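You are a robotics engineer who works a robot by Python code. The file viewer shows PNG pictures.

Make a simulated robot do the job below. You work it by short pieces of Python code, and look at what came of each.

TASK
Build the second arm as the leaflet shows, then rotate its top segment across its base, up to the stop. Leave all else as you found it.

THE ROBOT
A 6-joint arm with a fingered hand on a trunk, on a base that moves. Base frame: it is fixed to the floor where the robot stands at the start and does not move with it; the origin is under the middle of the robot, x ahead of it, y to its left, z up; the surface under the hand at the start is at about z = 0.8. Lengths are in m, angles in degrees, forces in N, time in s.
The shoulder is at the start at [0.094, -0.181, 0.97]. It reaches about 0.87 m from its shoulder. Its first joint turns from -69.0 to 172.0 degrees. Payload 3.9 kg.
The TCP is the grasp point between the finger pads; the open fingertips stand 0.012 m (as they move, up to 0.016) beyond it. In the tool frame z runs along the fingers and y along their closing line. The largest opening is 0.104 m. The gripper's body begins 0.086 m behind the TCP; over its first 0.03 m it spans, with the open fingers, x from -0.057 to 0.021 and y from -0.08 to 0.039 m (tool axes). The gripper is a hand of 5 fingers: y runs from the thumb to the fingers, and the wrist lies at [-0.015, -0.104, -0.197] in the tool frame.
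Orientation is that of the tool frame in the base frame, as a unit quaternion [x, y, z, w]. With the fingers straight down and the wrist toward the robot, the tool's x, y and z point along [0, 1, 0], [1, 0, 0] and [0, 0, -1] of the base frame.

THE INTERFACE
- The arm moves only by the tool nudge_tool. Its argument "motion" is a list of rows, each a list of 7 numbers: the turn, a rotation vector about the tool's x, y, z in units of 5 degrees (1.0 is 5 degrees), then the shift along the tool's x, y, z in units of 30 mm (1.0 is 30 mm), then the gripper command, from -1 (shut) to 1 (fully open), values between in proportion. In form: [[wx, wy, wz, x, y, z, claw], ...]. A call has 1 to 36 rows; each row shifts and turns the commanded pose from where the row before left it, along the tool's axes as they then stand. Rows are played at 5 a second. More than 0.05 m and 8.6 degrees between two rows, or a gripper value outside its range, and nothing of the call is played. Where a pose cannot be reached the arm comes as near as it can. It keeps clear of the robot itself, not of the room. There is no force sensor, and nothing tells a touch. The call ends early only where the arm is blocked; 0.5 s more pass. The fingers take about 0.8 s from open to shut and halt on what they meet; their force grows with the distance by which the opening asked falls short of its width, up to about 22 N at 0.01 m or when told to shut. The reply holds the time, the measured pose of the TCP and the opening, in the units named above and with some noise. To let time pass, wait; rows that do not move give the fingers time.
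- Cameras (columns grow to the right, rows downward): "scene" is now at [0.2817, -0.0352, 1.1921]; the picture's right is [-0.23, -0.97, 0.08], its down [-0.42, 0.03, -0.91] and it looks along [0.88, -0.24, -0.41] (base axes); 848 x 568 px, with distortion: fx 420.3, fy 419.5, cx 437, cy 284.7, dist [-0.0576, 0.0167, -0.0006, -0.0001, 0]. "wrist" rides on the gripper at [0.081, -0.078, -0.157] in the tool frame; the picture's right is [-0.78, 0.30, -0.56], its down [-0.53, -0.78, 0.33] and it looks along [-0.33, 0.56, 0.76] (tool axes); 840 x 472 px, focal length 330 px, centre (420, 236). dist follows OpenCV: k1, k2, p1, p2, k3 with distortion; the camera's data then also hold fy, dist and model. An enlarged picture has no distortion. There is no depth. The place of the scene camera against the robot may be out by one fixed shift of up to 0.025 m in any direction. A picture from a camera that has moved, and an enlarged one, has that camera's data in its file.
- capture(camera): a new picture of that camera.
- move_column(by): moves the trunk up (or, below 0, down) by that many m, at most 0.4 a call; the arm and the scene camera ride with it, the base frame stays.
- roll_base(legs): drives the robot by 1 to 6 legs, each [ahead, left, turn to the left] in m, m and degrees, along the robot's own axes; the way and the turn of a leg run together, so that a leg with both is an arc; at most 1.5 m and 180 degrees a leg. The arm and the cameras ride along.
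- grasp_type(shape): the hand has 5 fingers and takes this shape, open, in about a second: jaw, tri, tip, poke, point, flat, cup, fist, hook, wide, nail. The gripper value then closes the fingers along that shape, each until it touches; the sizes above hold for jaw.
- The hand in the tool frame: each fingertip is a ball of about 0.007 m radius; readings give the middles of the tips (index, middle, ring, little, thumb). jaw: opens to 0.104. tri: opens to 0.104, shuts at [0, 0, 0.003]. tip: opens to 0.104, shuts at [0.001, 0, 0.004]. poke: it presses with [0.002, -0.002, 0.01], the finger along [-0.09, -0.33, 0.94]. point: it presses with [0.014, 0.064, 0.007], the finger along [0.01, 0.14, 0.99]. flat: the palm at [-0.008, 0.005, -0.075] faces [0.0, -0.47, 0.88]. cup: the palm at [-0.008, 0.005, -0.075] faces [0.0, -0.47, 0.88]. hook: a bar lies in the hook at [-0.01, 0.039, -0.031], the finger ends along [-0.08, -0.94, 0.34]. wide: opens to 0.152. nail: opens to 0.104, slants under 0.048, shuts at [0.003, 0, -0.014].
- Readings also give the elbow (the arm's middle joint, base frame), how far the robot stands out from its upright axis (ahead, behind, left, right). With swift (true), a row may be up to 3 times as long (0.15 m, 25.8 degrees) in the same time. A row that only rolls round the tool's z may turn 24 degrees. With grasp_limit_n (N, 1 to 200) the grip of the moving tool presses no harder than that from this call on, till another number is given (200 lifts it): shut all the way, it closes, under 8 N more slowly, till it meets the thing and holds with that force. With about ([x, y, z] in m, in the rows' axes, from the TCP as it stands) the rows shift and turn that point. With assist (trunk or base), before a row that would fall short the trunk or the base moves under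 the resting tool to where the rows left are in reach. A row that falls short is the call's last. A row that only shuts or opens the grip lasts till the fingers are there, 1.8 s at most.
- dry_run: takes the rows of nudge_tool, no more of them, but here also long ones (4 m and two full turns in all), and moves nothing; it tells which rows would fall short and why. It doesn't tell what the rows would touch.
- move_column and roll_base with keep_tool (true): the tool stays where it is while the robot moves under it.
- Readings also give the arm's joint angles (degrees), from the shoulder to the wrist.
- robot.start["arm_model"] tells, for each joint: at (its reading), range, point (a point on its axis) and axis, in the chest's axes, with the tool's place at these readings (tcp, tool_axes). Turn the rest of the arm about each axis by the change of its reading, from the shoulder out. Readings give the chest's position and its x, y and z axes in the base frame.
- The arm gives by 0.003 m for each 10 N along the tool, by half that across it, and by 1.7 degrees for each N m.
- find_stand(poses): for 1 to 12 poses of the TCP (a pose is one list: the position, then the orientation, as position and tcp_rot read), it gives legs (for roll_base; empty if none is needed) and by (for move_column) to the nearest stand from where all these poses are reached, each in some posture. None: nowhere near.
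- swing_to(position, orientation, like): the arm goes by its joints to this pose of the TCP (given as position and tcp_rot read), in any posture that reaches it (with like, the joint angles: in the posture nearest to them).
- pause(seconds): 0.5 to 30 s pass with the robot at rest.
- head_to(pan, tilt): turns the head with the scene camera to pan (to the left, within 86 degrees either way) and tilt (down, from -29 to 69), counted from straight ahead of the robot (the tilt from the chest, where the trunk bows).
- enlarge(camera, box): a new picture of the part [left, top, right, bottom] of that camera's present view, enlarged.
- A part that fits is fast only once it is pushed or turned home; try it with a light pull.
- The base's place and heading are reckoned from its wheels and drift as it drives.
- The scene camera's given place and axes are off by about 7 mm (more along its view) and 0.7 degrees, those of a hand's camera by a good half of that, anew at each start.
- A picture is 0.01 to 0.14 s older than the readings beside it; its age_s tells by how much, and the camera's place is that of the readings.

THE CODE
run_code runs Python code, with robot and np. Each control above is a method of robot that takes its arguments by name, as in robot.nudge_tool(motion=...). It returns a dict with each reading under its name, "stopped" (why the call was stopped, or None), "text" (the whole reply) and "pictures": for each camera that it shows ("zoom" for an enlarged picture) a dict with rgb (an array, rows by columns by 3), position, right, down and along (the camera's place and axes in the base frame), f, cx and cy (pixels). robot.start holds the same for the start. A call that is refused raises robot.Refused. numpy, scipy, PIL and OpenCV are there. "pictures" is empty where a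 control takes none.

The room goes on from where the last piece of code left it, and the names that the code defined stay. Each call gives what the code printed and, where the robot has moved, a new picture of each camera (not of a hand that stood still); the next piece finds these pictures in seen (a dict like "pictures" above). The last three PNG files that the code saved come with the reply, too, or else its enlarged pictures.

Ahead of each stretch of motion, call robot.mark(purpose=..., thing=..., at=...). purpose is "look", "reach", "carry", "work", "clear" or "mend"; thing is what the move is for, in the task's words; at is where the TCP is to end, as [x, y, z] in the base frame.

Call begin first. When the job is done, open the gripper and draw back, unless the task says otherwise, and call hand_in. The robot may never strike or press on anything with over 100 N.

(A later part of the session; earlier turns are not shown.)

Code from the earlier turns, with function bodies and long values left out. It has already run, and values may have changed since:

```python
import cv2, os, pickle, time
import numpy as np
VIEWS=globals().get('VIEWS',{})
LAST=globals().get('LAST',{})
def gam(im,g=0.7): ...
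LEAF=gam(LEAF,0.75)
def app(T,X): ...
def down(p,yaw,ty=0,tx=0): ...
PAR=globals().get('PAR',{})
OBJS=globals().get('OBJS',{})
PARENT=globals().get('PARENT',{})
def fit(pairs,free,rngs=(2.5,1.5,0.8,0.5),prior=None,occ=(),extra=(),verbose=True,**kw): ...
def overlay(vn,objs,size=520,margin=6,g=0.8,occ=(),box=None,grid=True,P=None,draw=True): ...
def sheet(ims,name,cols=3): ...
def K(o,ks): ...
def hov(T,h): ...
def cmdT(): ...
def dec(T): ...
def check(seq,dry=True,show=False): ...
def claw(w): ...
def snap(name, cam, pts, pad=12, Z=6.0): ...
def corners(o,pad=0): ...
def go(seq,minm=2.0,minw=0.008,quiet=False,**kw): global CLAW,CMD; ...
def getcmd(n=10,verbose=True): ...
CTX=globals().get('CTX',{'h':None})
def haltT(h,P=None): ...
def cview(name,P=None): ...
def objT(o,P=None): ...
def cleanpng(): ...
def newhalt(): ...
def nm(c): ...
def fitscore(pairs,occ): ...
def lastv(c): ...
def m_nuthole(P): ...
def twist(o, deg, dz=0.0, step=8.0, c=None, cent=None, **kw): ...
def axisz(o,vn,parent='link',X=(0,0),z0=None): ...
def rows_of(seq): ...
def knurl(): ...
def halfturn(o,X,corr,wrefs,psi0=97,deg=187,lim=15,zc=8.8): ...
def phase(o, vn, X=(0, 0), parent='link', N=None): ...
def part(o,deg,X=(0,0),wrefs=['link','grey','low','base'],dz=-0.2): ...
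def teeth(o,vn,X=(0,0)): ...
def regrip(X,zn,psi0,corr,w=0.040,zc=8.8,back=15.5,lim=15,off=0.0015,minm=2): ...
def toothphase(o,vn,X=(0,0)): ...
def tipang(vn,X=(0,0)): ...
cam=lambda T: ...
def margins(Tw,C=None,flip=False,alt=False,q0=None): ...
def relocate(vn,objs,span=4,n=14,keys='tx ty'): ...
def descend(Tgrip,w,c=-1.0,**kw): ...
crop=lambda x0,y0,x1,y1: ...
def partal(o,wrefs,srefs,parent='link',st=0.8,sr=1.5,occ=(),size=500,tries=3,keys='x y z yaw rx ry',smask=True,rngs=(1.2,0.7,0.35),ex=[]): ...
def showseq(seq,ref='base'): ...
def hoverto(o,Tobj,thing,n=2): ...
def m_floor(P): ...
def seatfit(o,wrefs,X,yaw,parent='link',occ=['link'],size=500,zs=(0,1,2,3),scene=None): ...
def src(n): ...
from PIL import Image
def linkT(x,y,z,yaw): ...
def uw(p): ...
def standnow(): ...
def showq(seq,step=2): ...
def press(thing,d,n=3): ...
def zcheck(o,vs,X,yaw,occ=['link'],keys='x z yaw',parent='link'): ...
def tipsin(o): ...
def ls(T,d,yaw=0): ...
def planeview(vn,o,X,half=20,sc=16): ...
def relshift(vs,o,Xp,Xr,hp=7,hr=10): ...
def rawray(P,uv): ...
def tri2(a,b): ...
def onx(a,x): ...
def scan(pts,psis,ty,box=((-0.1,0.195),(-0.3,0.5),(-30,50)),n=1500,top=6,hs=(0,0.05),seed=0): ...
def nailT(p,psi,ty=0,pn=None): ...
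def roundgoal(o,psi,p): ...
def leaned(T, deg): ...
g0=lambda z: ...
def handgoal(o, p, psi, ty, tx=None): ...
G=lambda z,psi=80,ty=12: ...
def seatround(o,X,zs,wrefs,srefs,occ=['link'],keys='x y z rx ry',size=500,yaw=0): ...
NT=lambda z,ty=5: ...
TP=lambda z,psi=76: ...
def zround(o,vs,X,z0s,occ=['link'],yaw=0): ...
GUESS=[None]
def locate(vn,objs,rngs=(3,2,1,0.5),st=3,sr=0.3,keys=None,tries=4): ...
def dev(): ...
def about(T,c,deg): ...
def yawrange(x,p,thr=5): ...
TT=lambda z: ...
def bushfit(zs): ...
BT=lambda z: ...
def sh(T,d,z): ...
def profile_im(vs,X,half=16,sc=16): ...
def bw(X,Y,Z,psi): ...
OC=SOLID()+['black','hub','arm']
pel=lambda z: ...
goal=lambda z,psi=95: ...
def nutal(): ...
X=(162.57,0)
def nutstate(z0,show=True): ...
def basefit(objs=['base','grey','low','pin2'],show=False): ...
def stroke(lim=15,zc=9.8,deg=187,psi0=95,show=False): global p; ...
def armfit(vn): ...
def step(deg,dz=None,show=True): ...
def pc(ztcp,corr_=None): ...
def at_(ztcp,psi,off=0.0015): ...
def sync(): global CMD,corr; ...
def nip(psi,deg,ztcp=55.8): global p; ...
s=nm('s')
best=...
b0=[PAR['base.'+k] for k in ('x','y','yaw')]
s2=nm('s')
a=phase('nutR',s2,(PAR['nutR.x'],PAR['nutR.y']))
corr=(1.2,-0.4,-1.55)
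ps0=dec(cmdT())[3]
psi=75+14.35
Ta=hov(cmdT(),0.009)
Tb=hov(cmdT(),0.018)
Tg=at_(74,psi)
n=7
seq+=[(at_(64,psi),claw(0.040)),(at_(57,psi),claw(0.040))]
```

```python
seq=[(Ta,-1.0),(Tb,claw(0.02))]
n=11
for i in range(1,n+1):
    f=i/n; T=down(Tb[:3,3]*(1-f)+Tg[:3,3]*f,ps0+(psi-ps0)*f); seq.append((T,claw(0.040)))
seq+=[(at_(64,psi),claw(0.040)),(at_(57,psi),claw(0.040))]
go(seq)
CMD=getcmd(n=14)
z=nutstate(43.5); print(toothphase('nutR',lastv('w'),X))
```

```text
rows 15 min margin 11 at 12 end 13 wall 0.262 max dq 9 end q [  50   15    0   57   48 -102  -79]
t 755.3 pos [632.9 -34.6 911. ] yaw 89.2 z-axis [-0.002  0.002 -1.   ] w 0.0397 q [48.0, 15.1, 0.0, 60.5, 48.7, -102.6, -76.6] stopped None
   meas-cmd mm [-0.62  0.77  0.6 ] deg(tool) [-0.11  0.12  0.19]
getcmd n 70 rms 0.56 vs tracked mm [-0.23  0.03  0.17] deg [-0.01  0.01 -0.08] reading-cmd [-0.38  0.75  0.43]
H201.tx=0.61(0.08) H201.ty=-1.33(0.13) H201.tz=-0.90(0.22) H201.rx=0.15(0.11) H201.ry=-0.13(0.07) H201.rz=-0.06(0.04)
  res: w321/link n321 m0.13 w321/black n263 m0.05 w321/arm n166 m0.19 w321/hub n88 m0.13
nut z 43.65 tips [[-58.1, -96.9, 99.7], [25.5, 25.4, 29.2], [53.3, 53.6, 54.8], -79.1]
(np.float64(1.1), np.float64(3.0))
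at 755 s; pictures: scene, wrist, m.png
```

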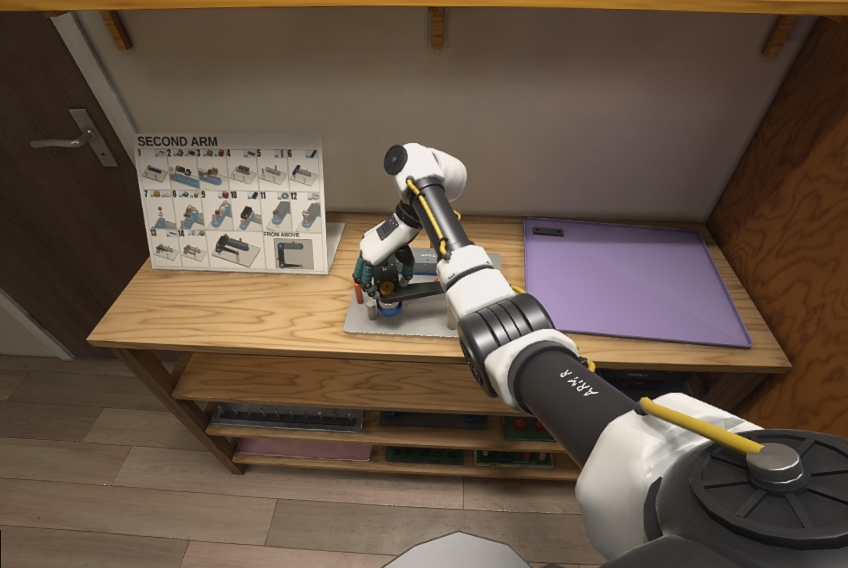

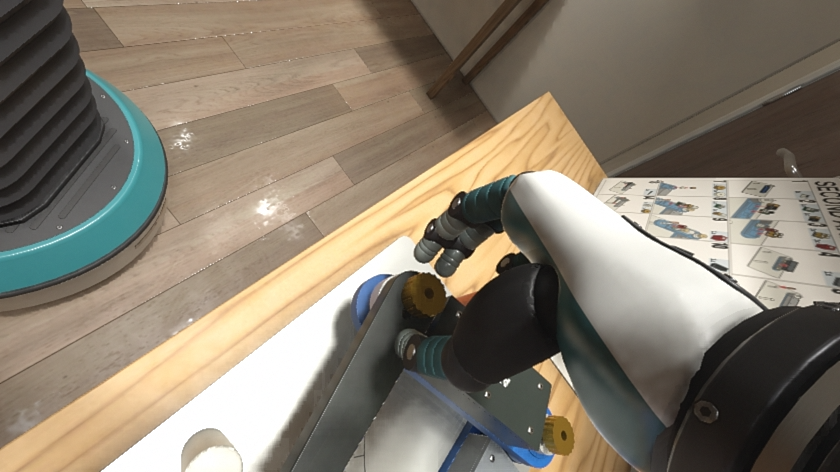

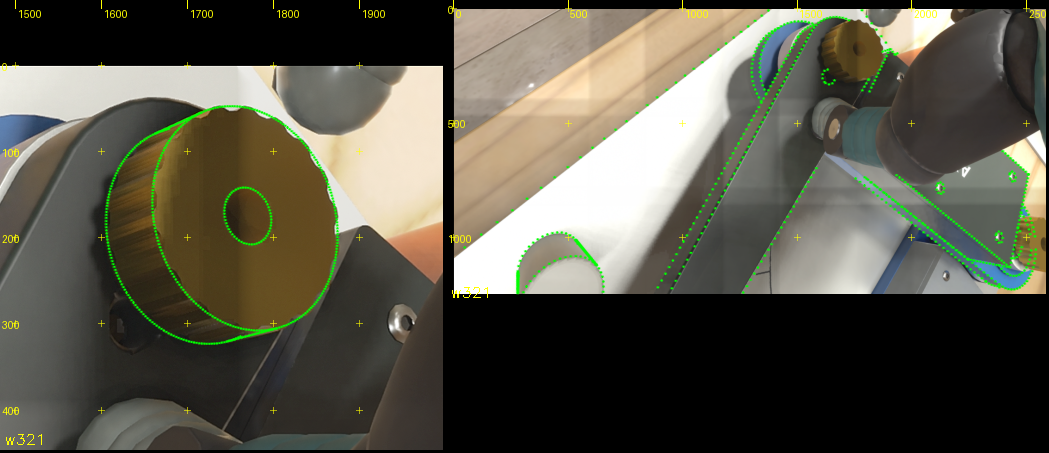

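```python
corr=(0.7,-1.2,-1.0); GUESS[0]=list(corr)
def arcT(lyaw,psi,ztcp=56.0,off=0.0015):
    y0=PAR['link.yaw']; PAR['link.yaw']=lyaw; T=at_(ztcp,psi,off); PAR['link.yaw']=y0; return T
y0=PAR['link.yaw']; y1=-90.45
robot.mark(purpose='mend',thing='top segment',at=[float(x) for x in arcT(y1,75)[:3,3]])
seq=[(arcT(y0,psi),claw(0.034)),(arcT(y0,psi),-1.0)]
for f in [0.08,0.22,0.4,0.58,0.74,0.86,0.94,0.98,1.0]:
    y=y0+(y1-y0)*f; seq.append((arcT(y,psi+(y-y0)),-1.0))
go(seq,grasp_limit_n=22); PAR['link.yaw']=y1
CMD=getcmd(n=14); print(LAST['fingertips'])
z=nutstate(43.6); print(toothphase('nutR',lastv('w'),X))
s=basefit()
```

```text
rows 11 min margin 13 at 0 end 21 wall 0.262 max dq 3 end q [ 45  11   0  65  43 -94 -62]
t 758.8 pos [646.1   3.6 909.4] yaw 75.4 z-axis [-0.003  0.006 -1.   ] w 0.0179 q [44.9, 11.0, 0.0, 66.3, 43.2, -95.0, -61.9] stopped None
   meas-cmd mm [-0.52 -0.25  0.55] deg(tool) [-0.31  0.27 -0.34]
getcmd n 70 rms 0.50 vs tracked mm [0.1  0.09 0.09] deg [0.03 0.04 0.02] reading-cmd [-0.62 -0.34  0.46]
[[0.0095, 0.0162, 0.004], [-0.0093, 0.0158, 0.0038], [-0.0248, -0.0038, -0.066], [-0.0375, -0.0053, -0.0704], [-0.0003, -0.0157, 0.0027]]
H202.tx=1.09(0.10) H202.ty=-1.38(0.10) H202.tz=-1.10(0.22) H202.rx=0.38(0.10) H202.ry=-0.11(0.08) H202.rz=0.23(0.04)
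  res: w322/link n332 m0.13 w322/black n273 m0.03 w322/arm n141 m0.17 w322/hub n72 m0.08
nut z 43.57 tips [[-47.5, -113.2, 103.8], [17.3, 17.4, 17.2], [52.1, 52.3, 53.2], -78.9]
(np.float64(0.5), np.float64(2.3))
base.x=794.01(0.05) base.y=-67.16(0.05) base.yaw=-115.48(0.03) link.yaw=-90.38(0.04)
  res: s323/base n197 m0.17 s323/grey n354 m0.19 s323/low n92 m0.12 s323/pin2 n23 m0.36 s323/arm n219 m0.13 s323/bush n48 m0.33 s323/black n306 m0.29
base moved [ 0.19 -0.03 -0.05]
at 759 s; pictures: scene, wrist, m.png
```

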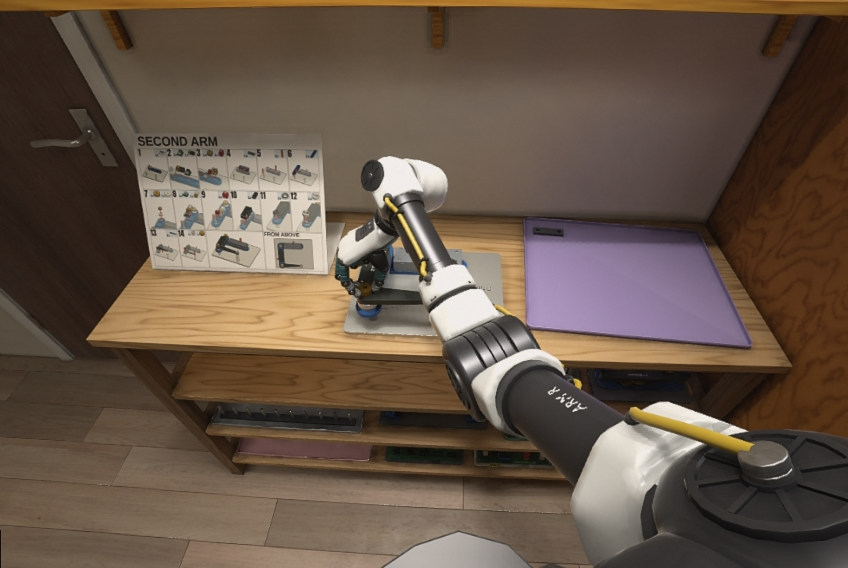

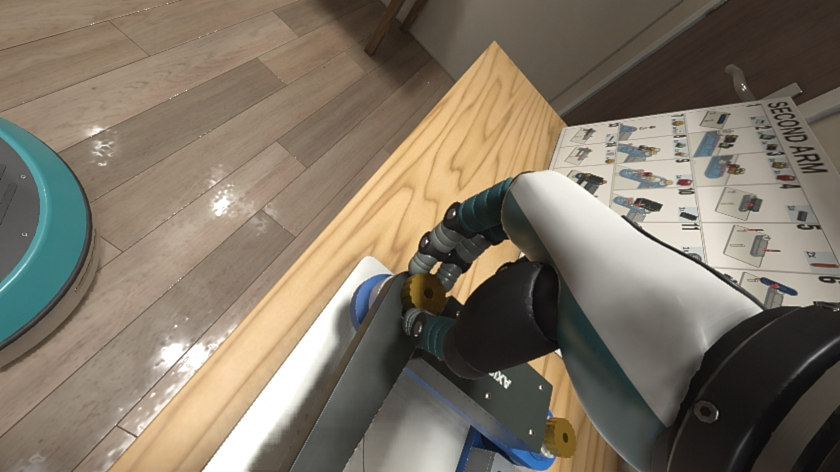

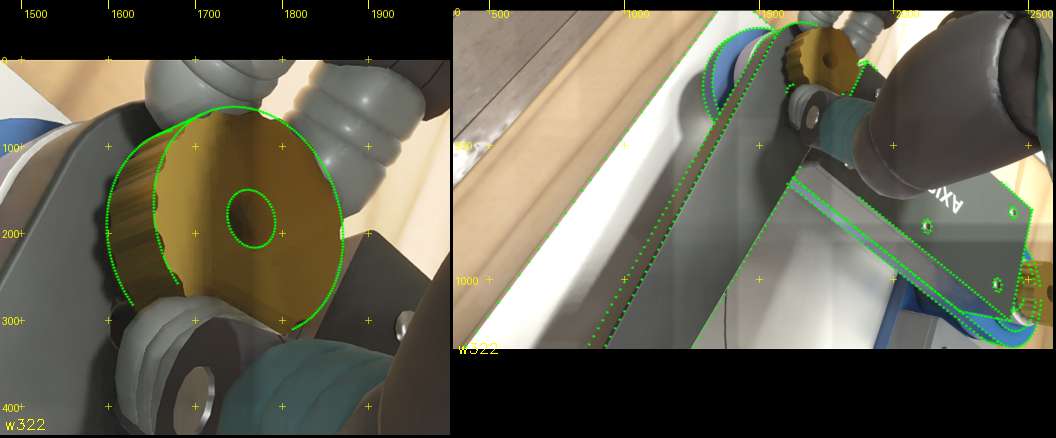

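```python
corr=(1.09,-1.38,-1.1); GUESS[0]=list(corr); p=pc(56.0)
def turn(deg):
    global CMD
    a=toothphase('nutR',lastv('w'),X); k0=knurl()
    robot.mark(purpose='work',thing='elbow nut',at=[float(x) for x in p])
    twist(None,-deg,dz=-0.03,step=4.5,cent=p); CMD=getcmd(n=12); k1=knurl(); nutstate(PAR['nutR.z']); b=toothphase('nutR',lastv('w'),X)
    print('phase',a,b,'turned (mod 20)',round((a[0]-b[0])%20,1),'tips',LAST['fingertips'][0],LAST['fingertips'][1],LAST['fingertips'][4],'arm yaw',armfit(lastv('w'))); sheet([k0,k1],'a.png',cols=2)
turn(16)
```

```text
rows 4 min margin 22 at 0 end 26 wall 0.298 max dq 4 end q [ 39  10   0  75  37 -89 -46]
t 760.0 pos [646.4   6.  909.4] yaw 59.3 z-axis [ 0.002  0.006 -1.   ] w 0.0177 q [38.8, 10.0, 0.0, 76.4, 37.1, -89.2, -45.8] stopped None
   meas-cmd mm [0.06 1.98 0.49] deg(tool) [-0.36  0.06 -0.32]
getcmd n 60 rms 0.44 vs tracked mm [ 0.02  0.26 -0.05] deg [-0.07 -0.04  0.02] reading-cmd [0.05 1.72 0.54]
H203.tx=0.88(0.13) H203.ty=-1.34(0.11) H203.tz=-1.47(0.26) H203.rx=0.22(0.12) H203.ry=-0.46(0.08) H203.rz=0.32(0.04)
  res: w324/link n275 m0.10 w324/black n152 m0.07 w324/arm n120 m0.16 w324/hub n92 m0.10
nut z 43.54 tips [[-62.5, -126.6, 99.9], [17.7, 16.6, 16.5], [51.6, 51.1, 53.2], -94.8]
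phase (np.float64(0.4), np.float64(2.4)) (np.float64(1.2), np.float64(2.8)) turned (mod 20) 19.2 tips [0.0095, 0.0162, 0.004] [-0.0087, 0.0153, 0.0046] [-0.0042, -0.0147, 0.0022] arm yaw 89.58
at 760 s; pictures: scene, wrist, m.png, a.png
```

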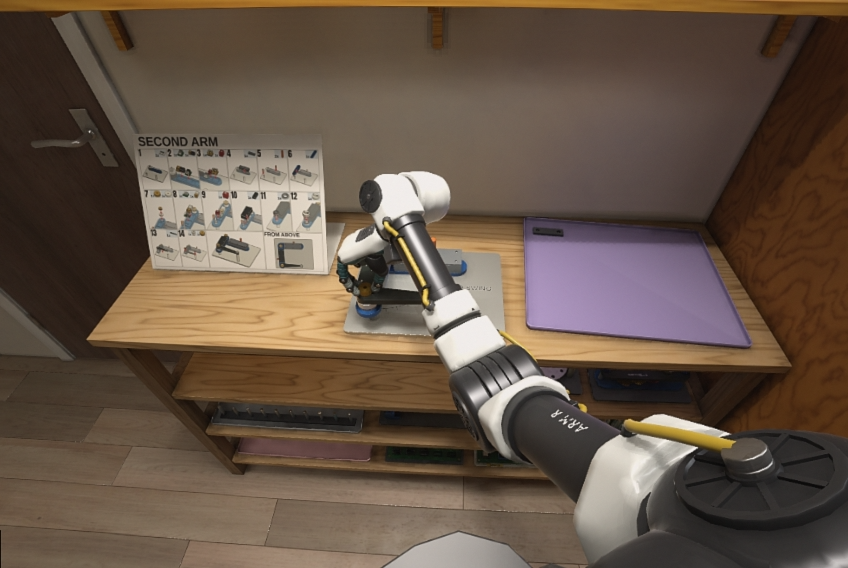

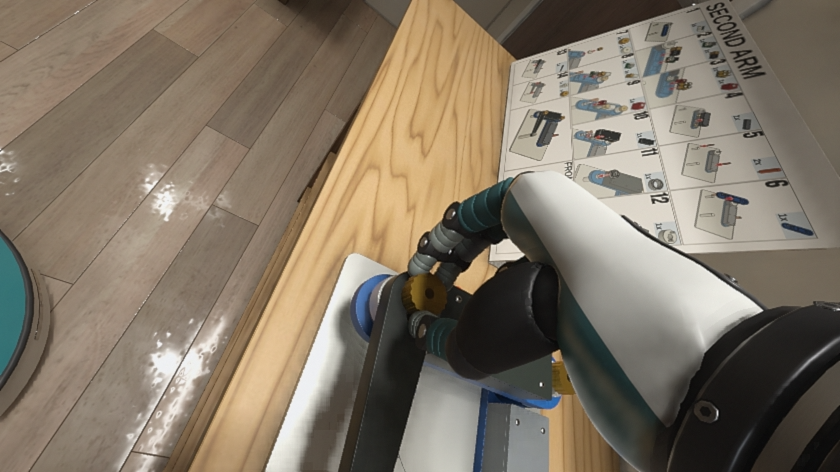

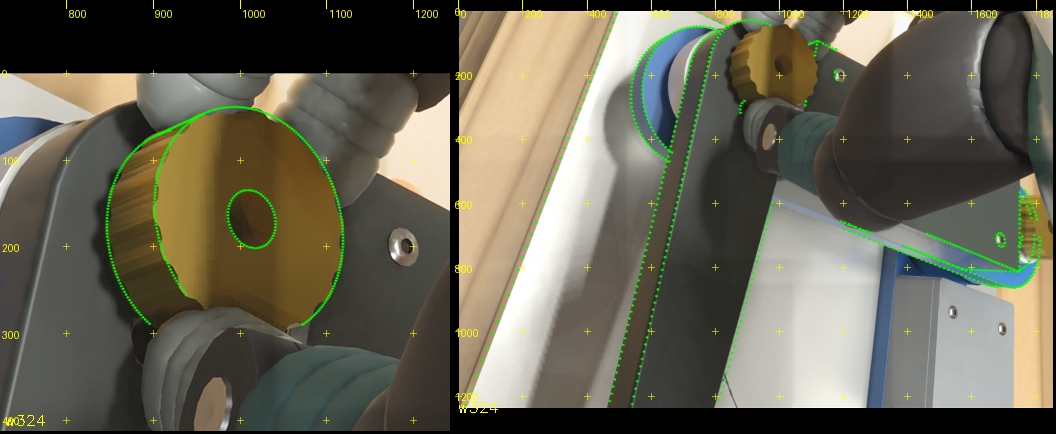

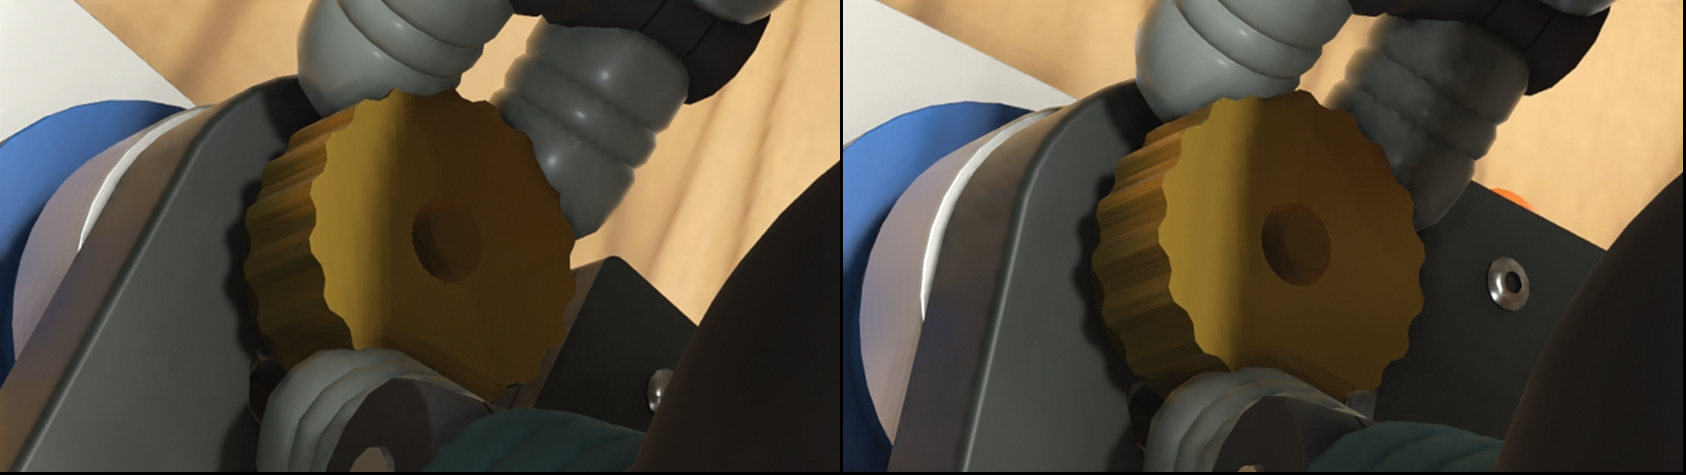

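```python
print({k:round(float(v),2) for k,v in PAR.items() if k.startswith(('wa','l.','e.','el','sh','st','be','br','hip','h.'))})
print([ (k,v) for k,v in OBJS.items()], PARENT)
print(list(VIEWS)[-220:])
```

```text
{'sh.tx': -8.48, 'sh.ty': -1.58, 'sh.tz': -7.46, 'wa.h': 7.57, 'wa.d': 27.81, 'wa.di': 6.72, 'be.h': 7.53, 'be.d': 31.8, 'be.di': 18.6, 'l.hb': 9.57, 'l.hf': 15.49, 'l.L': 162.57, 'l.r': 24.37, 'l.fx': 82.78, 'l.fl': 105.93, 'l.fw': 43.03, 'l.bh': 11.48, 'l.bd': 35.43, 'l.di': 18.56, 'l.flat': 6.25, 'l.p1x': 56.9, 'l.p1l': 48.82, 'l.p1w': 23.11, 'l.p2x': 98.78, 'l.p2l': 28.99, 'l.p2w': 33.07, 'l.p3x': 124.59, 'l.p3l': 16.8, 'l.p3w': 21.11, 'l.h2': 16.8, 'l.d2': 17.79, 'l.h3': 28.98, 'l.d3': 13.58, 'l.h4': 50.93, 'l.fl3': 4.5, 'l.da': -0.05, 'hip.x': -0.3, 'hip.y': 0.0, 'hip.z': 0.0, 'hip.yaw': 0.0, 'hip.rx': 0.0, 'hip.ry': 0.0, 'wash.x': 0.0, 'wash.y': 0.6, 'wash.z': 12.1, 'wash.yaw': 0.0, 'wash.rx': 0.0, 'wash.ry': 0.0, 'bear.x': 162.6, 'bear.y': 0.0, 'bear.z': 9.9, 'bear.yaw': 0.0, 'bear.rx': 0.0, 'bear.ry': 0.0, 'shaft.x': -0.33, 'shaft.y': -0.01, 'shaft.z': 0.0, 'shaft.yaw': 0.0, 'shaft.rx': 0.0, 'shaft.ry': 0.0, 'studtop.x': -0.33, 'studtop.y': 0.0, 'studtop.z': 0.0, 'studtop.yaw': 0.0, 'studtop.rx': 0.0, 'studtop.ry': 0.0, 'l.fz': 9.6}
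[('Hw0', 'Hw0'), ('Hs1', 'Hs1'), ('Hs0', 'Hs0'), ('base', 'plate'), ('low', 'low'), ('hip', 'hip'), ('grey', 'grey'), ('black', 'black'), ('red1', 'red'), ('red2', 'red'), ('drvF', 'drv'), ('drvN', 'drv'), ('caps', 'caps'), ('mot2', 'mot2'), ('nutL', 'nut'), ('nutR', 'nut'), ('wash', 'wash'), ('bush', 'bush'), ('bear', 'bear'), ('hub', 'hub'), ('arm', 'arm'), ('pin1', 'pin'), ('pin2', 'pin'), ('link', 'link'), ('mot1', 'mot1'), ('Hw2', 'Hw2'), ('Hs6', 'Hs6'), ('TIPS', 'tips'), ('d0', 'drv'), ('hole2', 'hole'), ('hole1', 'hole'), ('floor', 'floor'), ('chk', 'nuthole'), ('shaft', 'shaft'), ('lk0', 'link'), ('studtop', 'studtop'), ('foot', 'foot'), ('lk', 'link')] {'low': 'base', 'hip': 'base', 'hole2': 'base', 'hole1': 'base', 'drvN': 'base', 'mot1': 'base', 'caps': 'base', 'red1': 'base', 'grey': 'base', 'pin1': 'base', 'pin2': 'base', 'shaft': 'base', 'studtop': 'base', 'foot': 'base', 'link': 'base', 'wash': 'link', 'lk': 'base', 'nutL': 'link', 'floor': 'link', 'drvF': 'link', 'mot2': 'link', 'red2': 'link', 'black': 'link', 'bear': 'link', 'hub': 'link', 'arm': 'link', 'bush': 'arm', 'chk': 'link', 'nutR': 'link'}
['w106', 'w107', 's108', 'w109', 's110', 'w111', 's112', 'w113', 's114', 'w115', 's116', 's117', 'w118', 'w119', 'w120', 'w121', 'w122', 'w123', 's124', 'w125', 's126', 'w127', 's128', 'w129', 's130', 'w131', 's132', 'sN', 'w133', 'w134', 'w135', 's136', 'w137', 's138', 'w139', 's140', 'w141', 'w142', 'w143', 's144', 'w145', 'w146', 'w147', 'w148', 'w149', 'w150', 'w151', 'w152', 'w153', 'w154', 'w155', 'w156', 'w157', 's158', 'w159', 'w160', 'w161', 'w162', 's163', 'w164', 'w165', 'w166', 'w167', 's168', 'w169', 's170', 'w171', 's172', 'w173', 's174', 'w175', 's176', 's177', 'w178', 'w179', 'w180', 's181', 'w182', 's183', 'w184', 's185', 'w186', 's187', 'w188',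 's189', 's190', 'w191', 'w192', 'w193', 's194', 'w195', 's196', 'w197', 's198', 'w199', 's200', 'w201', 's202', 'w203', 's204', 's205', 'w206', 'w207', 'w208', 's209', 'w210', 's211', 'w212', 's213', 'w214', 's215', 'w216', 's217', 's218', 'w219', 'w220', 'w221', 'w222', 'w223', 's224', 'w225', 's226', 'w227', 's228', 'w229', 's230', 'w231', 's232', 'w233', 's234', 'w235', 's236', 'w237', 's238', 'w239', 's240', 's241', 's242', 'w243', 'w244', 'w245', 'w246', 'w247', 'w248', 's249', 'w250', 's251', 'w252', 's253', 'w254', 's255', 'w256', 'w257', 's258', 'w259', 'w260', 'w261', 's262', 'w263', 's264', 'w265', 's266', 'w267', 's268', 'w269', 's270', 'w271', 's272', 'w273', 's274', 's275', 'w276', 'w277', 's278', 'w279', 'w280', 's281', 'w282', 's283', 'w284', 's285', 'w286', 's287', 'w288', 's289', 's290', 's291', 'w292', 'w293', 'w294', 'w295', 's296', 'w297', 's298', 'w299', 's300', 'w301', 's302', 'w303', 's304', 'w305', 'w306', 'w307', 's308', 'w309', 'w310', 'w311', 'w312', 'w313', 's314', 'w315', 'w316', 'w317', 'w318', 's319', 's320', 'w321', 'w322', 's323', 'w324']
at 760 s; pictures: none, as the robot has not moved
```

```python
keepP=dict(PAR); h_now=CTX['h']
vs=[v for v in VIEWS if v.startswith('w') and 'state' in VIEWS[v] and 300<VIEWS[v]['state']['t']<420]
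for v in vs:
    try:
        PAR.update(keepP); vv=cview(v); h=VIEWS[v]['halt']; t=VIEWS[v]['state']['t']
        if t<365: continue
        # shift the base so that the nut lies between the finger tips, then fit
        Tt=haltT(h); c=app(Tt,np.array([0,0.0015,0.0035])); o=app(objT('link'),np.zeros(3)); 
        if t<413: PAR['base.x']+=(c[0]-o[0])*1e3; PAR['base.y']+=(c[1]-o[1])*1e3
        fit([(v,'link'),(v,'grey')],K('base','x y yaw'),rngs=(5,3,2,1),verbose=False,occ=['nutL'])
        fit([(v,'link'),(v,'grey')],K('base','x y z yaw'),rngs=(1,0.5),verbose=False,occ=['nutL'])
        z=axisz('nutL',v,X=(0,0),z0=19.5); PAR['nutL.z']=z
        print(v,t,'psi %.1f'%dec(Tt)[3],'z',z,'phase',toothphase('nutL',v,(0,0)),'base shift',np.round([PAR['base.'+k]-keepP['base.'+k] for k in ('x','y','z','yaw')],1))
    except Exception as e: print(v,'ERR',e)
PAR.update(keepP); cview(lastv('w')); print(CTX['h'],h_now)
```

```text
w148 370.2 psi -90.0 z 20.0 phase (np.float64(8.5), np.float64(3.3)) base shift [ 1.7  5.9 -0.   1. ]
w149 381.0 psi -90.0 z 19.47 phase (np.float64(9.3), np.float64(3.2)) base shift [1.7 5.9 0.1 1. ]
w150 388.9 psi 37.1 z 19.82 phase (np.float64(10.9), np.float64(2.8)) base shift [ 1.8  6.  -0.3  1.1]
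w151 390.8 psi -25.8 z 19.89 phase (np.float64(11.5), np.float64(2.7)) base shift [ 1.6  5.7 -0.1  0.8]
w152 392.8 psi -89.2 z 19.02 phase (np.float64(2.9), np.float64(3.2)) base shift [1.7 5.9 0.  1. ]
w153 398.0 psi -89.4 z 19.08 phase (np.float64(12.7), np.float64(3.3)) base shift [1.7 5.8 0.  1. ]
w154 398.8 psi -99.4 z 18.8 phase (np.float64(3.8), np.float64(2.9)) base shift [ 1.5  5.8 -0.2  1. ]
w155 403.6 psi 60.0 z 19.34 phase (np.float64(3.8), np.float64(3.0)) base shift [ 1.7  6.  -0.2  1.1]
w156 405.3 psi 10.7 z 19.45 phase (np.float64(8.2), np.float64(3.2)) base shift [ 1.7  5.8 -0.1  0.8]
w157 406.2 psi 0.5 z 19.5 phase (np.float64(2.5), np.float64(0.4)) base shift [ 5.4 13.5 -0.4  0.8]
w159 407.6 psi -0.1 z 19.59 phase (np.float64(9.4), np.float64(3.7)) base shift [-0.4 -0.4 -0.1  0.2]
w160 410.3 psi -0.0 z 19.78 phase (np.float64(9.5), np.float64(3.2)) base shift [-0.4 -0.4 -0.2  0.2]
w161 411.5 psi -20.7 z 19.76 phase (np.float64(9.3), np.float64(3.0)) base shift [-0.4 -0.5 -0.1  0.1]
w162 412.5 psi -29.9 z 19.52 phase (np.float64(8.7), np.float64(3.2)) base shift [-0.4 -0.4  0.2  0.1]
H203 H203
at 760 s; pictures: none, as the robot has not moved
```

```python
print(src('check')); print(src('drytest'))
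yA=PAR['link.yaw']
for psi0 in (59,40,20,0,-20,-40,-60):
    Ts=[arcT(yA+d,psi0+d) for d in np.linspace(0,91.5,14)]
    ps=dec(cmdT())[3]; n=max(1,int(np.ceil(abs(psi0-ps)/15)))
    seq=[(at_(56,ps+(psi0-ps)*i/n),0) for i in range(1,n+1)]+[(T,0) for T in Ts[1:]]
    print(psi0,end=' '); check(seq,dry=False); print('   ',robot.dry_run(motion=rows_of(seq))['text'].split('\n')[0][:150])
cleanpng(); L=LEAF if isinstance(LEAF,np.ndarray) else None
print(type(LEAF), None if L is None else L.shape)
if L is not None: Image.fromarray(L).resize((1500,int(1500*L.shape[0]/L.shape[1]))).save('a.png')
```

```text
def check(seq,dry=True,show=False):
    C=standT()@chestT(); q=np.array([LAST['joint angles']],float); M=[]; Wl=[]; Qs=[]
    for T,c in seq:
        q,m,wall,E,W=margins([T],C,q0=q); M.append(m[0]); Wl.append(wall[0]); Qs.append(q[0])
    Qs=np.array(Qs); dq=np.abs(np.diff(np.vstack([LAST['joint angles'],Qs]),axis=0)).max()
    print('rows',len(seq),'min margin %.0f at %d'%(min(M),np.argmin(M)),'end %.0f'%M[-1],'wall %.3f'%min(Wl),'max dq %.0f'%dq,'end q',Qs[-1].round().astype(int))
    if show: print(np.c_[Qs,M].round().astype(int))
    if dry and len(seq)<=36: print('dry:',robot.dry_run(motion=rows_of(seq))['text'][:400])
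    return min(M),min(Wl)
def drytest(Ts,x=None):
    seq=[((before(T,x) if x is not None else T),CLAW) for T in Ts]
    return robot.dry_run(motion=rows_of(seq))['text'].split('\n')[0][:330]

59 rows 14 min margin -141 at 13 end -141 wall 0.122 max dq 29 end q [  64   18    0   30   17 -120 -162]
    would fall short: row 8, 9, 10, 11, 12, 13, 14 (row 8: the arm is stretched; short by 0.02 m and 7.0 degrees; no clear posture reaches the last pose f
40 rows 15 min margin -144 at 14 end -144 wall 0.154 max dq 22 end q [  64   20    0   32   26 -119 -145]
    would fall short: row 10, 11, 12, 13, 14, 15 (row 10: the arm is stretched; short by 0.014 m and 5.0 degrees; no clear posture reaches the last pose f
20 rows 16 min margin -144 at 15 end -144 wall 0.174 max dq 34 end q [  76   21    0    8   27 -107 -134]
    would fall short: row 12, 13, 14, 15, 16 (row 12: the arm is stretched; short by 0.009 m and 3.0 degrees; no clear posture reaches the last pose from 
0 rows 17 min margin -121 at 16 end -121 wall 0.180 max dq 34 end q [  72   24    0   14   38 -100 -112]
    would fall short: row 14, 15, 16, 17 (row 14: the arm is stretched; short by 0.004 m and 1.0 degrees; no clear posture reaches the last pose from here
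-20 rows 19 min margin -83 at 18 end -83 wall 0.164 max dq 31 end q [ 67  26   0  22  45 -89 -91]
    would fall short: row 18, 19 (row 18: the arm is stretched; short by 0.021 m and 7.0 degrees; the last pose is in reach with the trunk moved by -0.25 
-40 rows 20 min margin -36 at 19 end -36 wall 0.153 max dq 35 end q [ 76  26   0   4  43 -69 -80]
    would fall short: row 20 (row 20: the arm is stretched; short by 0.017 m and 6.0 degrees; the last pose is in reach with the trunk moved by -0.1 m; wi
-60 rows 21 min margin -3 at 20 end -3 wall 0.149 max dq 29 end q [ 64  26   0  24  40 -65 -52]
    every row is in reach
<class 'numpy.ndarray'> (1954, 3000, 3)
at 760 s; pictures: scene, wrist, a.png
```

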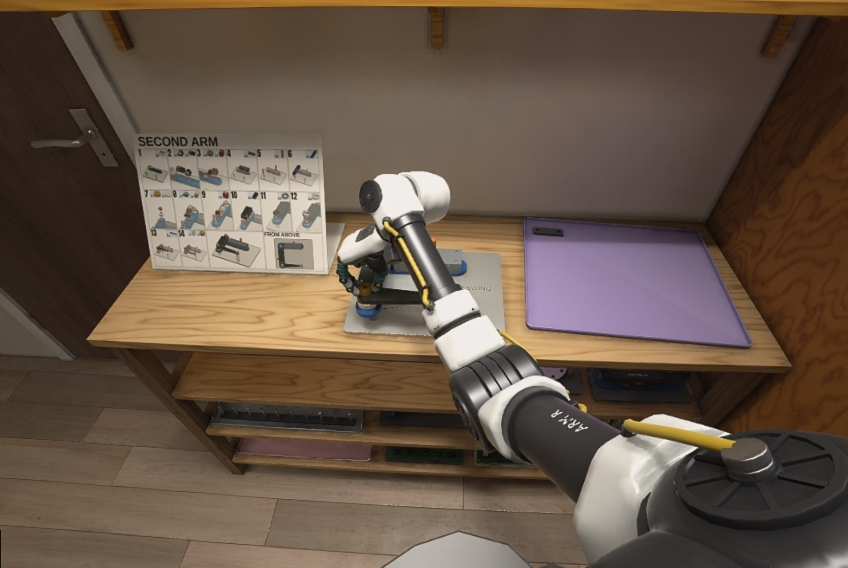

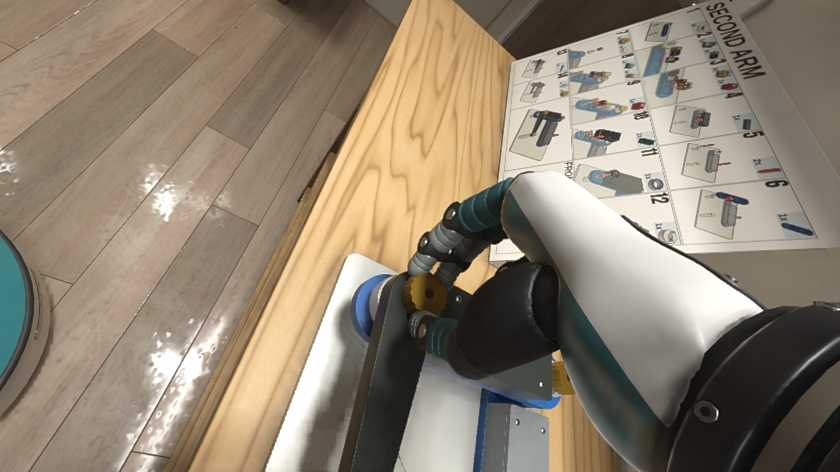

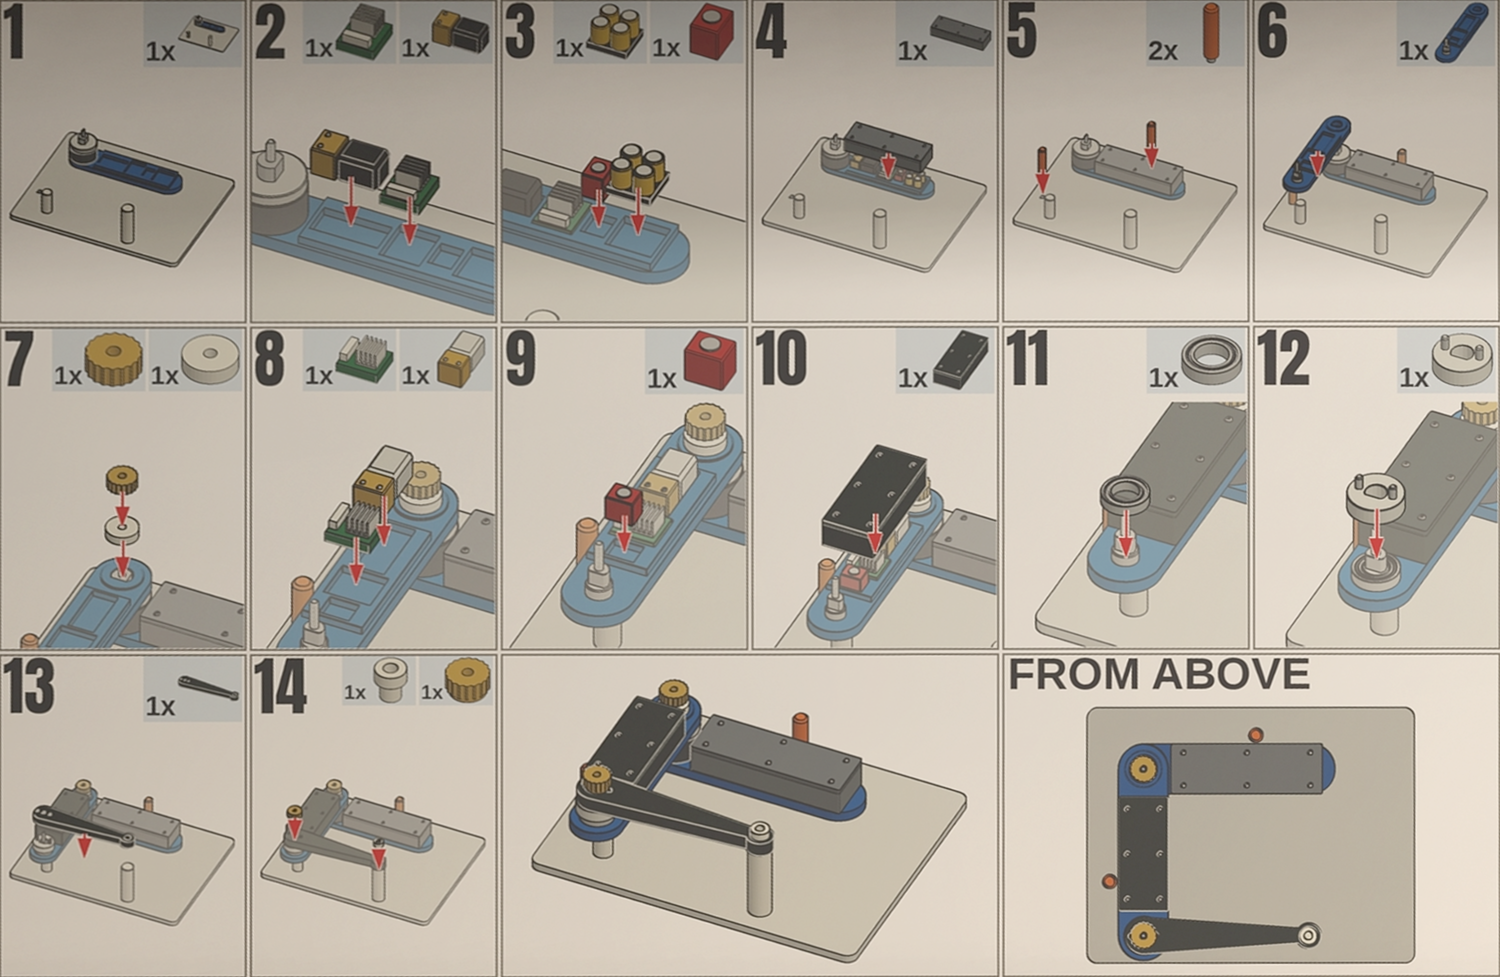

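```python
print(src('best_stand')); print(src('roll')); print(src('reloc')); print(standnow())
for psi0 in (-70,-80,-90):
    Ts=[arcT(yA+d,psi0+d) for d in np.linspace(0,91.5,14)]
    ps=dec(cmdT())[3]; n=max(1,int(np.ceil(abs(psi0-ps)/15)))
    seq=[(at_(56,ps+(psi0-ps)*i/n),0) for i in range(1,n+1)]+[(T,0) for T in Ts[1:]]
    print(psi0,end=' '); check(seq,dry=False,show=psi0==-80); print('   ',robot.dry_run(motion=rows_of(seq))['text'].split('\n')[0][:150])
```

```text
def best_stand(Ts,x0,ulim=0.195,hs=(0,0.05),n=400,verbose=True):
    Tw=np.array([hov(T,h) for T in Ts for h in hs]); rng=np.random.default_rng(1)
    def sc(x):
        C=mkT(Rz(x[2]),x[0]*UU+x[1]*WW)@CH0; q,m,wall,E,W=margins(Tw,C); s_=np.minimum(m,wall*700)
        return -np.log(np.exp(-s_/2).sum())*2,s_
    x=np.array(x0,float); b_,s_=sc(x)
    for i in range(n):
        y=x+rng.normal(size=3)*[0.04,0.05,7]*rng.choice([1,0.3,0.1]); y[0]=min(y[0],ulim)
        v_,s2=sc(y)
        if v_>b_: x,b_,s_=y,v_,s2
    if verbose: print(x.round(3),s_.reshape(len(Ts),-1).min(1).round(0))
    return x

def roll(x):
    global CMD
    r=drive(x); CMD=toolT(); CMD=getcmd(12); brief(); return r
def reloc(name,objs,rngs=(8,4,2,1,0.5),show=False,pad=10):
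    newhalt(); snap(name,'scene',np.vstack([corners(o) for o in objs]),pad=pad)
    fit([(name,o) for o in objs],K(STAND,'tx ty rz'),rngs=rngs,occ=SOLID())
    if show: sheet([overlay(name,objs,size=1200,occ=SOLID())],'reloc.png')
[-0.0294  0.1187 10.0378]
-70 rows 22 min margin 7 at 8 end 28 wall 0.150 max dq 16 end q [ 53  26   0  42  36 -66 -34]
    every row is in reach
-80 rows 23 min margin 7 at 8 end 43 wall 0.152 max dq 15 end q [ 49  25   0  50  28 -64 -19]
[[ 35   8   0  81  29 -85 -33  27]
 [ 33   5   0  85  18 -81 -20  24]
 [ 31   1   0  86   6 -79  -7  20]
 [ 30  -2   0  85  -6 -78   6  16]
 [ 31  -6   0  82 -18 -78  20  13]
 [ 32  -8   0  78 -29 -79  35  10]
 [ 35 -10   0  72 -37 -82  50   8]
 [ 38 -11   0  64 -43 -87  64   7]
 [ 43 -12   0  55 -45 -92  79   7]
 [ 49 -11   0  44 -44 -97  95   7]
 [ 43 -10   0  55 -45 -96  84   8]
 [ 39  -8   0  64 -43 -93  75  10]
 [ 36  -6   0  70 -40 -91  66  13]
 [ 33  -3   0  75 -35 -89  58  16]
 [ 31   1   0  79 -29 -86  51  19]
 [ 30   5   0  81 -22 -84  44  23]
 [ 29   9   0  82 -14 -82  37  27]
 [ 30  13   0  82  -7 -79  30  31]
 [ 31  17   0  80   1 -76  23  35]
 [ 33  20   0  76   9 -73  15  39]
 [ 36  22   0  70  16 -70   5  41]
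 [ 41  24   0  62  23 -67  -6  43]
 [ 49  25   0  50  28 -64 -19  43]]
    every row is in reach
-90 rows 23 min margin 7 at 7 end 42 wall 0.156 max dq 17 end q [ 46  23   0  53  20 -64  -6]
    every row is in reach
at 760 s; pictures: scene, wrist
```

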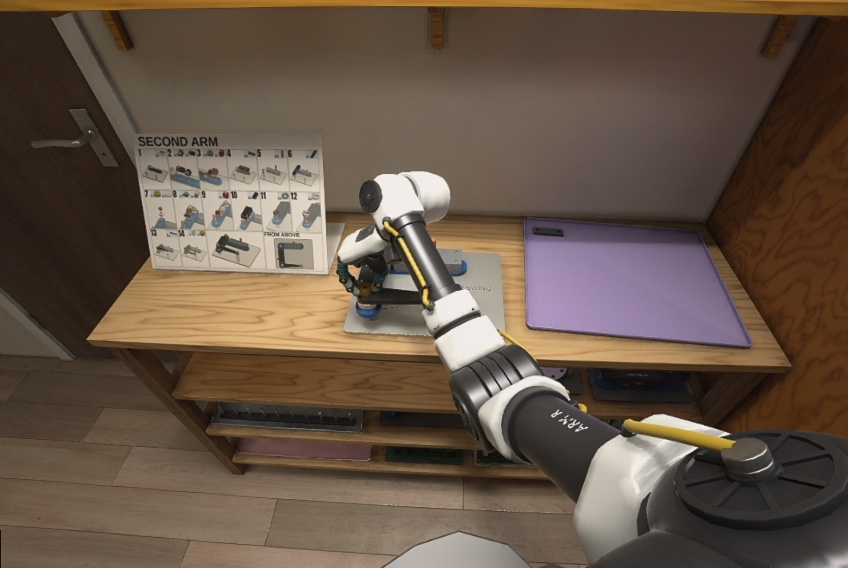

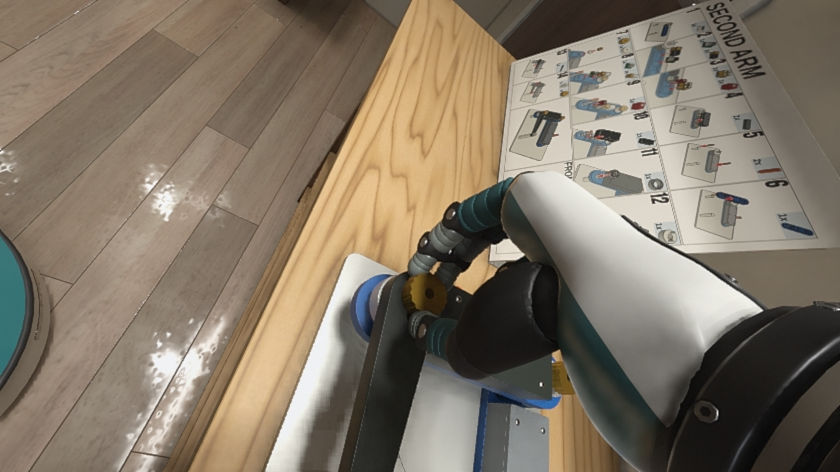

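```python
sync()
psi0=-80.0
robot.mark(purpose='reach',thing='top segment',at=[float(x) for x in at_(56.8,psi0)[:3,3]])
ps=dec(cmdT())[3]; n=int(np.ceil(abs(psi0-ps)/15.5))
pp=pc(58.0)
seq=[(cmdT(),claw(0.040)),(down(pp,ps-3),claw(0.042))]+[(down(pp,ps-3+(psi0+3-ps+3)*i/n),claw(0.042)) for i in range(1,n+1)]+[(at_(56.8,psi0),claw(0.038))]
go(seq)
CMD=getcmd(n=14)
z=nutstate(43.55); print(toothphase('nutR',lastv('w'),X))
s=basefit(show=False)
```

```text
getcmd n 70 rms 0.45 vs tracked mm [ 0.01  0.01 -0.07] deg [ 0.02  0.01 -0.01] reading-cmd [0.05 1.71 0.62]
corr (0.88, -1.34, -1.4)
rows 12 min margin 7 at 9 end 7 wall 0.313 max dq 16 end q [ 49 -11   0  45 -44 -98  94]
t 763.6 pos [646.2   7.5 910.4] yaw -80.3 z-axis [ 0.  0. -1.] w 0.0365 q [48.4, -11.8, 0.0, 46.5, -45.1, -98.6, 94.1] stopped None
   meas-cmd mm [-0.57  0.66  0.35] deg(tool) [0.   0.   0.29]
getcmd n 70 rms 0.44 vs tracked mm [-0.22 -0.31 -0.41] deg [-0.03 -0.03  0.07] reading-cmd [-0.35  0.97  0.76]
H204.tx=0.33(0.08) H204.ty=-1.95(0.09) H204.tz=-0.32(0.17) H204.rx=-0.22(0.09) H204.ry=0.08(0.08) H204.rz=-0.13(0.04)
  res: w325/link n374 m0.12 w325/black n526 m0.05 w325/arm n138 m0.10 w325/hub n108 m0.11
nut z 43.7 tips [[144.1, 107.6, -51.1], [26.5, 26.2, 27.2], [54.1, 54.0, 55.0], 125.7]
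(np.float64(0.6), np.float64(3.4))
base.x=793.88(0.04) base.y=-66.92(0.04) base.yaw=-115.38(0.02) link.yaw=-90.34(0.02)
  res: s326/base n355 m0.16 s326/grey n498 m0.24 s326/low n182 m0.13 s326/pin2 n147 m0.14 s326/arm n322 m0.15 s326/bush n143 m0.03 s326/black n219 m0.35
base moved [-0.13  0.24  0.1 ]
at 764 s; pictures: scene, wrist, m.png
```

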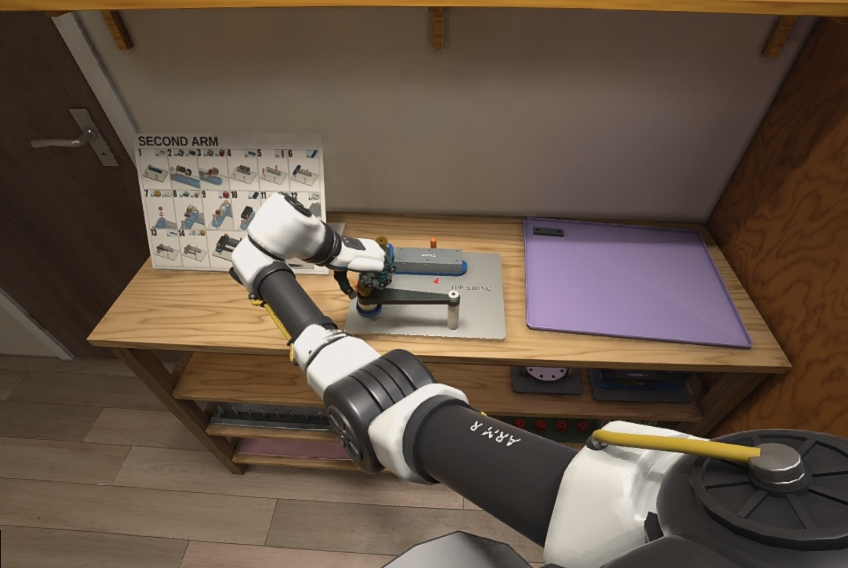

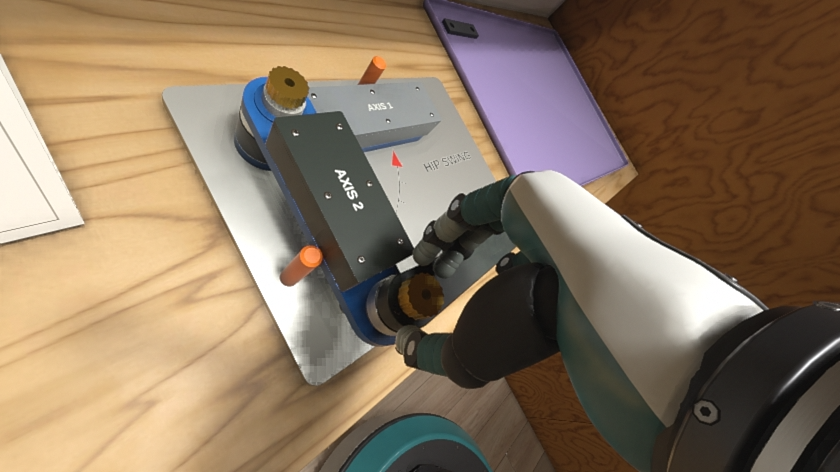

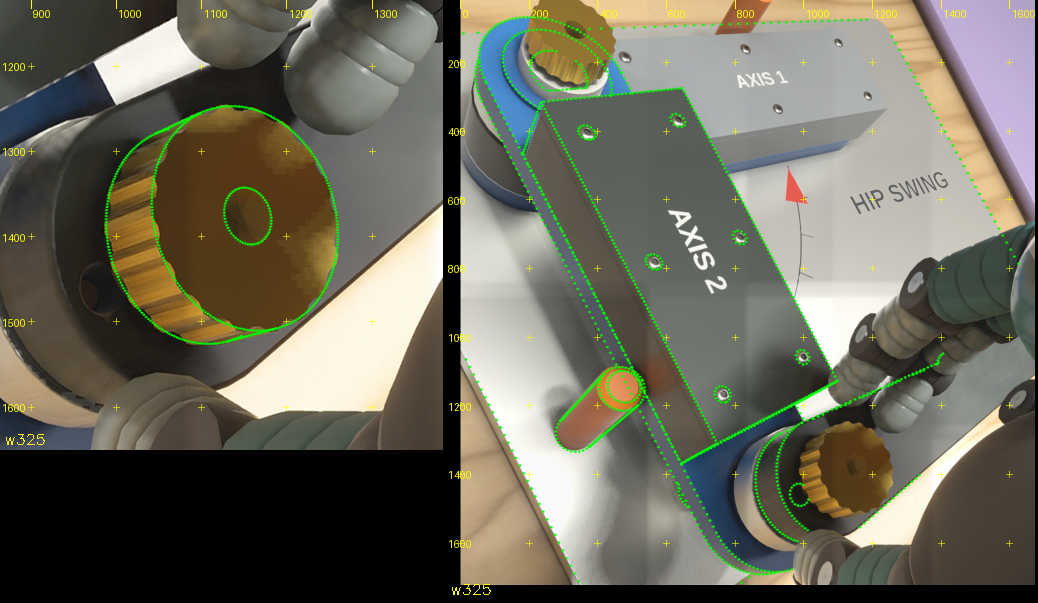

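```python
keepP=dict(PAR)
vs=[v for v in VIEWS if v.startswith('w') and 'state' in VIEWS[v] and 305<VIEWS[v]['state']['t']<365]
for v in vs:
    try:
        PAR.update(keepP); vv=cview(v); h=VIEWS[v]['halt']; t=VIEWS[v]['state']['t']; Tt=haltT(h)
        PAR['base.x']+=1.7; PAR['base.y']+=5.8; PAR['base.yaw']+=1.0
        fit([(v,'link'),(v,'grey')],K('base','x y yaw'),rngs=(3,2,1),verbose=False,occ=['nutL'])
        fit([(v,'link'),(v,'grey')],K('base','x y z yaw'),rngs=(1,0.5),verbose=False,occ=['nutL'])
        z=axisz('nutL',v,X=(0,0),z0=23.2-max(0,t-312)*0.052); PAR['nutL.z']=z
        print(v,t,'psi %.1f'%dec(Tt)[3],'z',z,'phase',toothphase('nutL',v,(0,0)),'base shift',np.round([PAR['base.'+k]-keepP['base.'+k] for k in ('x','y','z','yaw')],1))
    except Exception as e: print(v,'ERR',e)
PAR.update(keepP); cview(lastv('w'))
cleanpng()
a=robot.enlarge(camera='wrist',box=[385,265,455,325])['pictures']['zoom']['rgb']
b=robot.enlarge(camera='wrist',box=[252,60,322,120])['pictures']['zoom']['rgb']
sheet([gam(a,0.55),gam(b,0.8)],'a.png',cols=2)
```

```text
w135 309.1 psi 95.0 z 24.2 phase (np.float64(7.7), np.float64(1.1)) base shift [ 1.9  5.9 -0.2  1. ]
w137 310.8 psi 95.0 z 23.65 phase (np.float64(2.0), np.float64(3.3)) base shift [ 1.9  5.8 -0.1  1. ]
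w139 313.2 psi 31.1 z 23.48 phase (np.float64(17.8), np.float64(2.8)) base shift [ 1.9  5.7 -0.3  0.9]
w141 316.6 psi -89.0 z 22.56 phase (np.float64(17.1), np.float64(2.8)) base shift [ 1.8  5.7 -0.1  0.9]
w142 327.0 psi -90.1 z 22.08 phase (np.float64(11.4), np.float64(3.0)) base shift [ 1.8  5.7 -0.1  0.9]
w143 332.9 psi 97.1 z 22.63 phase (np.float64(10.6), np.float64(2.7)) base shift [ 1.8  5.8 -0.2  0.9]
w145 337.7 psi -90.1 z 21.54 phase (np.float64(9.0), np.float64(2.8)) base shift [ 1.8  5.7 -0.1  0.9]
w146 348.6 psi -90.0 z 20.97 phase (np.float64(8.0), np.float64(3.3)) base shift [ 1.8  5.6 -0.   0.9]
w147 359.5 psi -90.1 z 20.5 phase (np.float64(9.4), np.float64(3.1)) base shift [1.8 5.6 0.  0.8]
at 764 s; pictures: a.png
```

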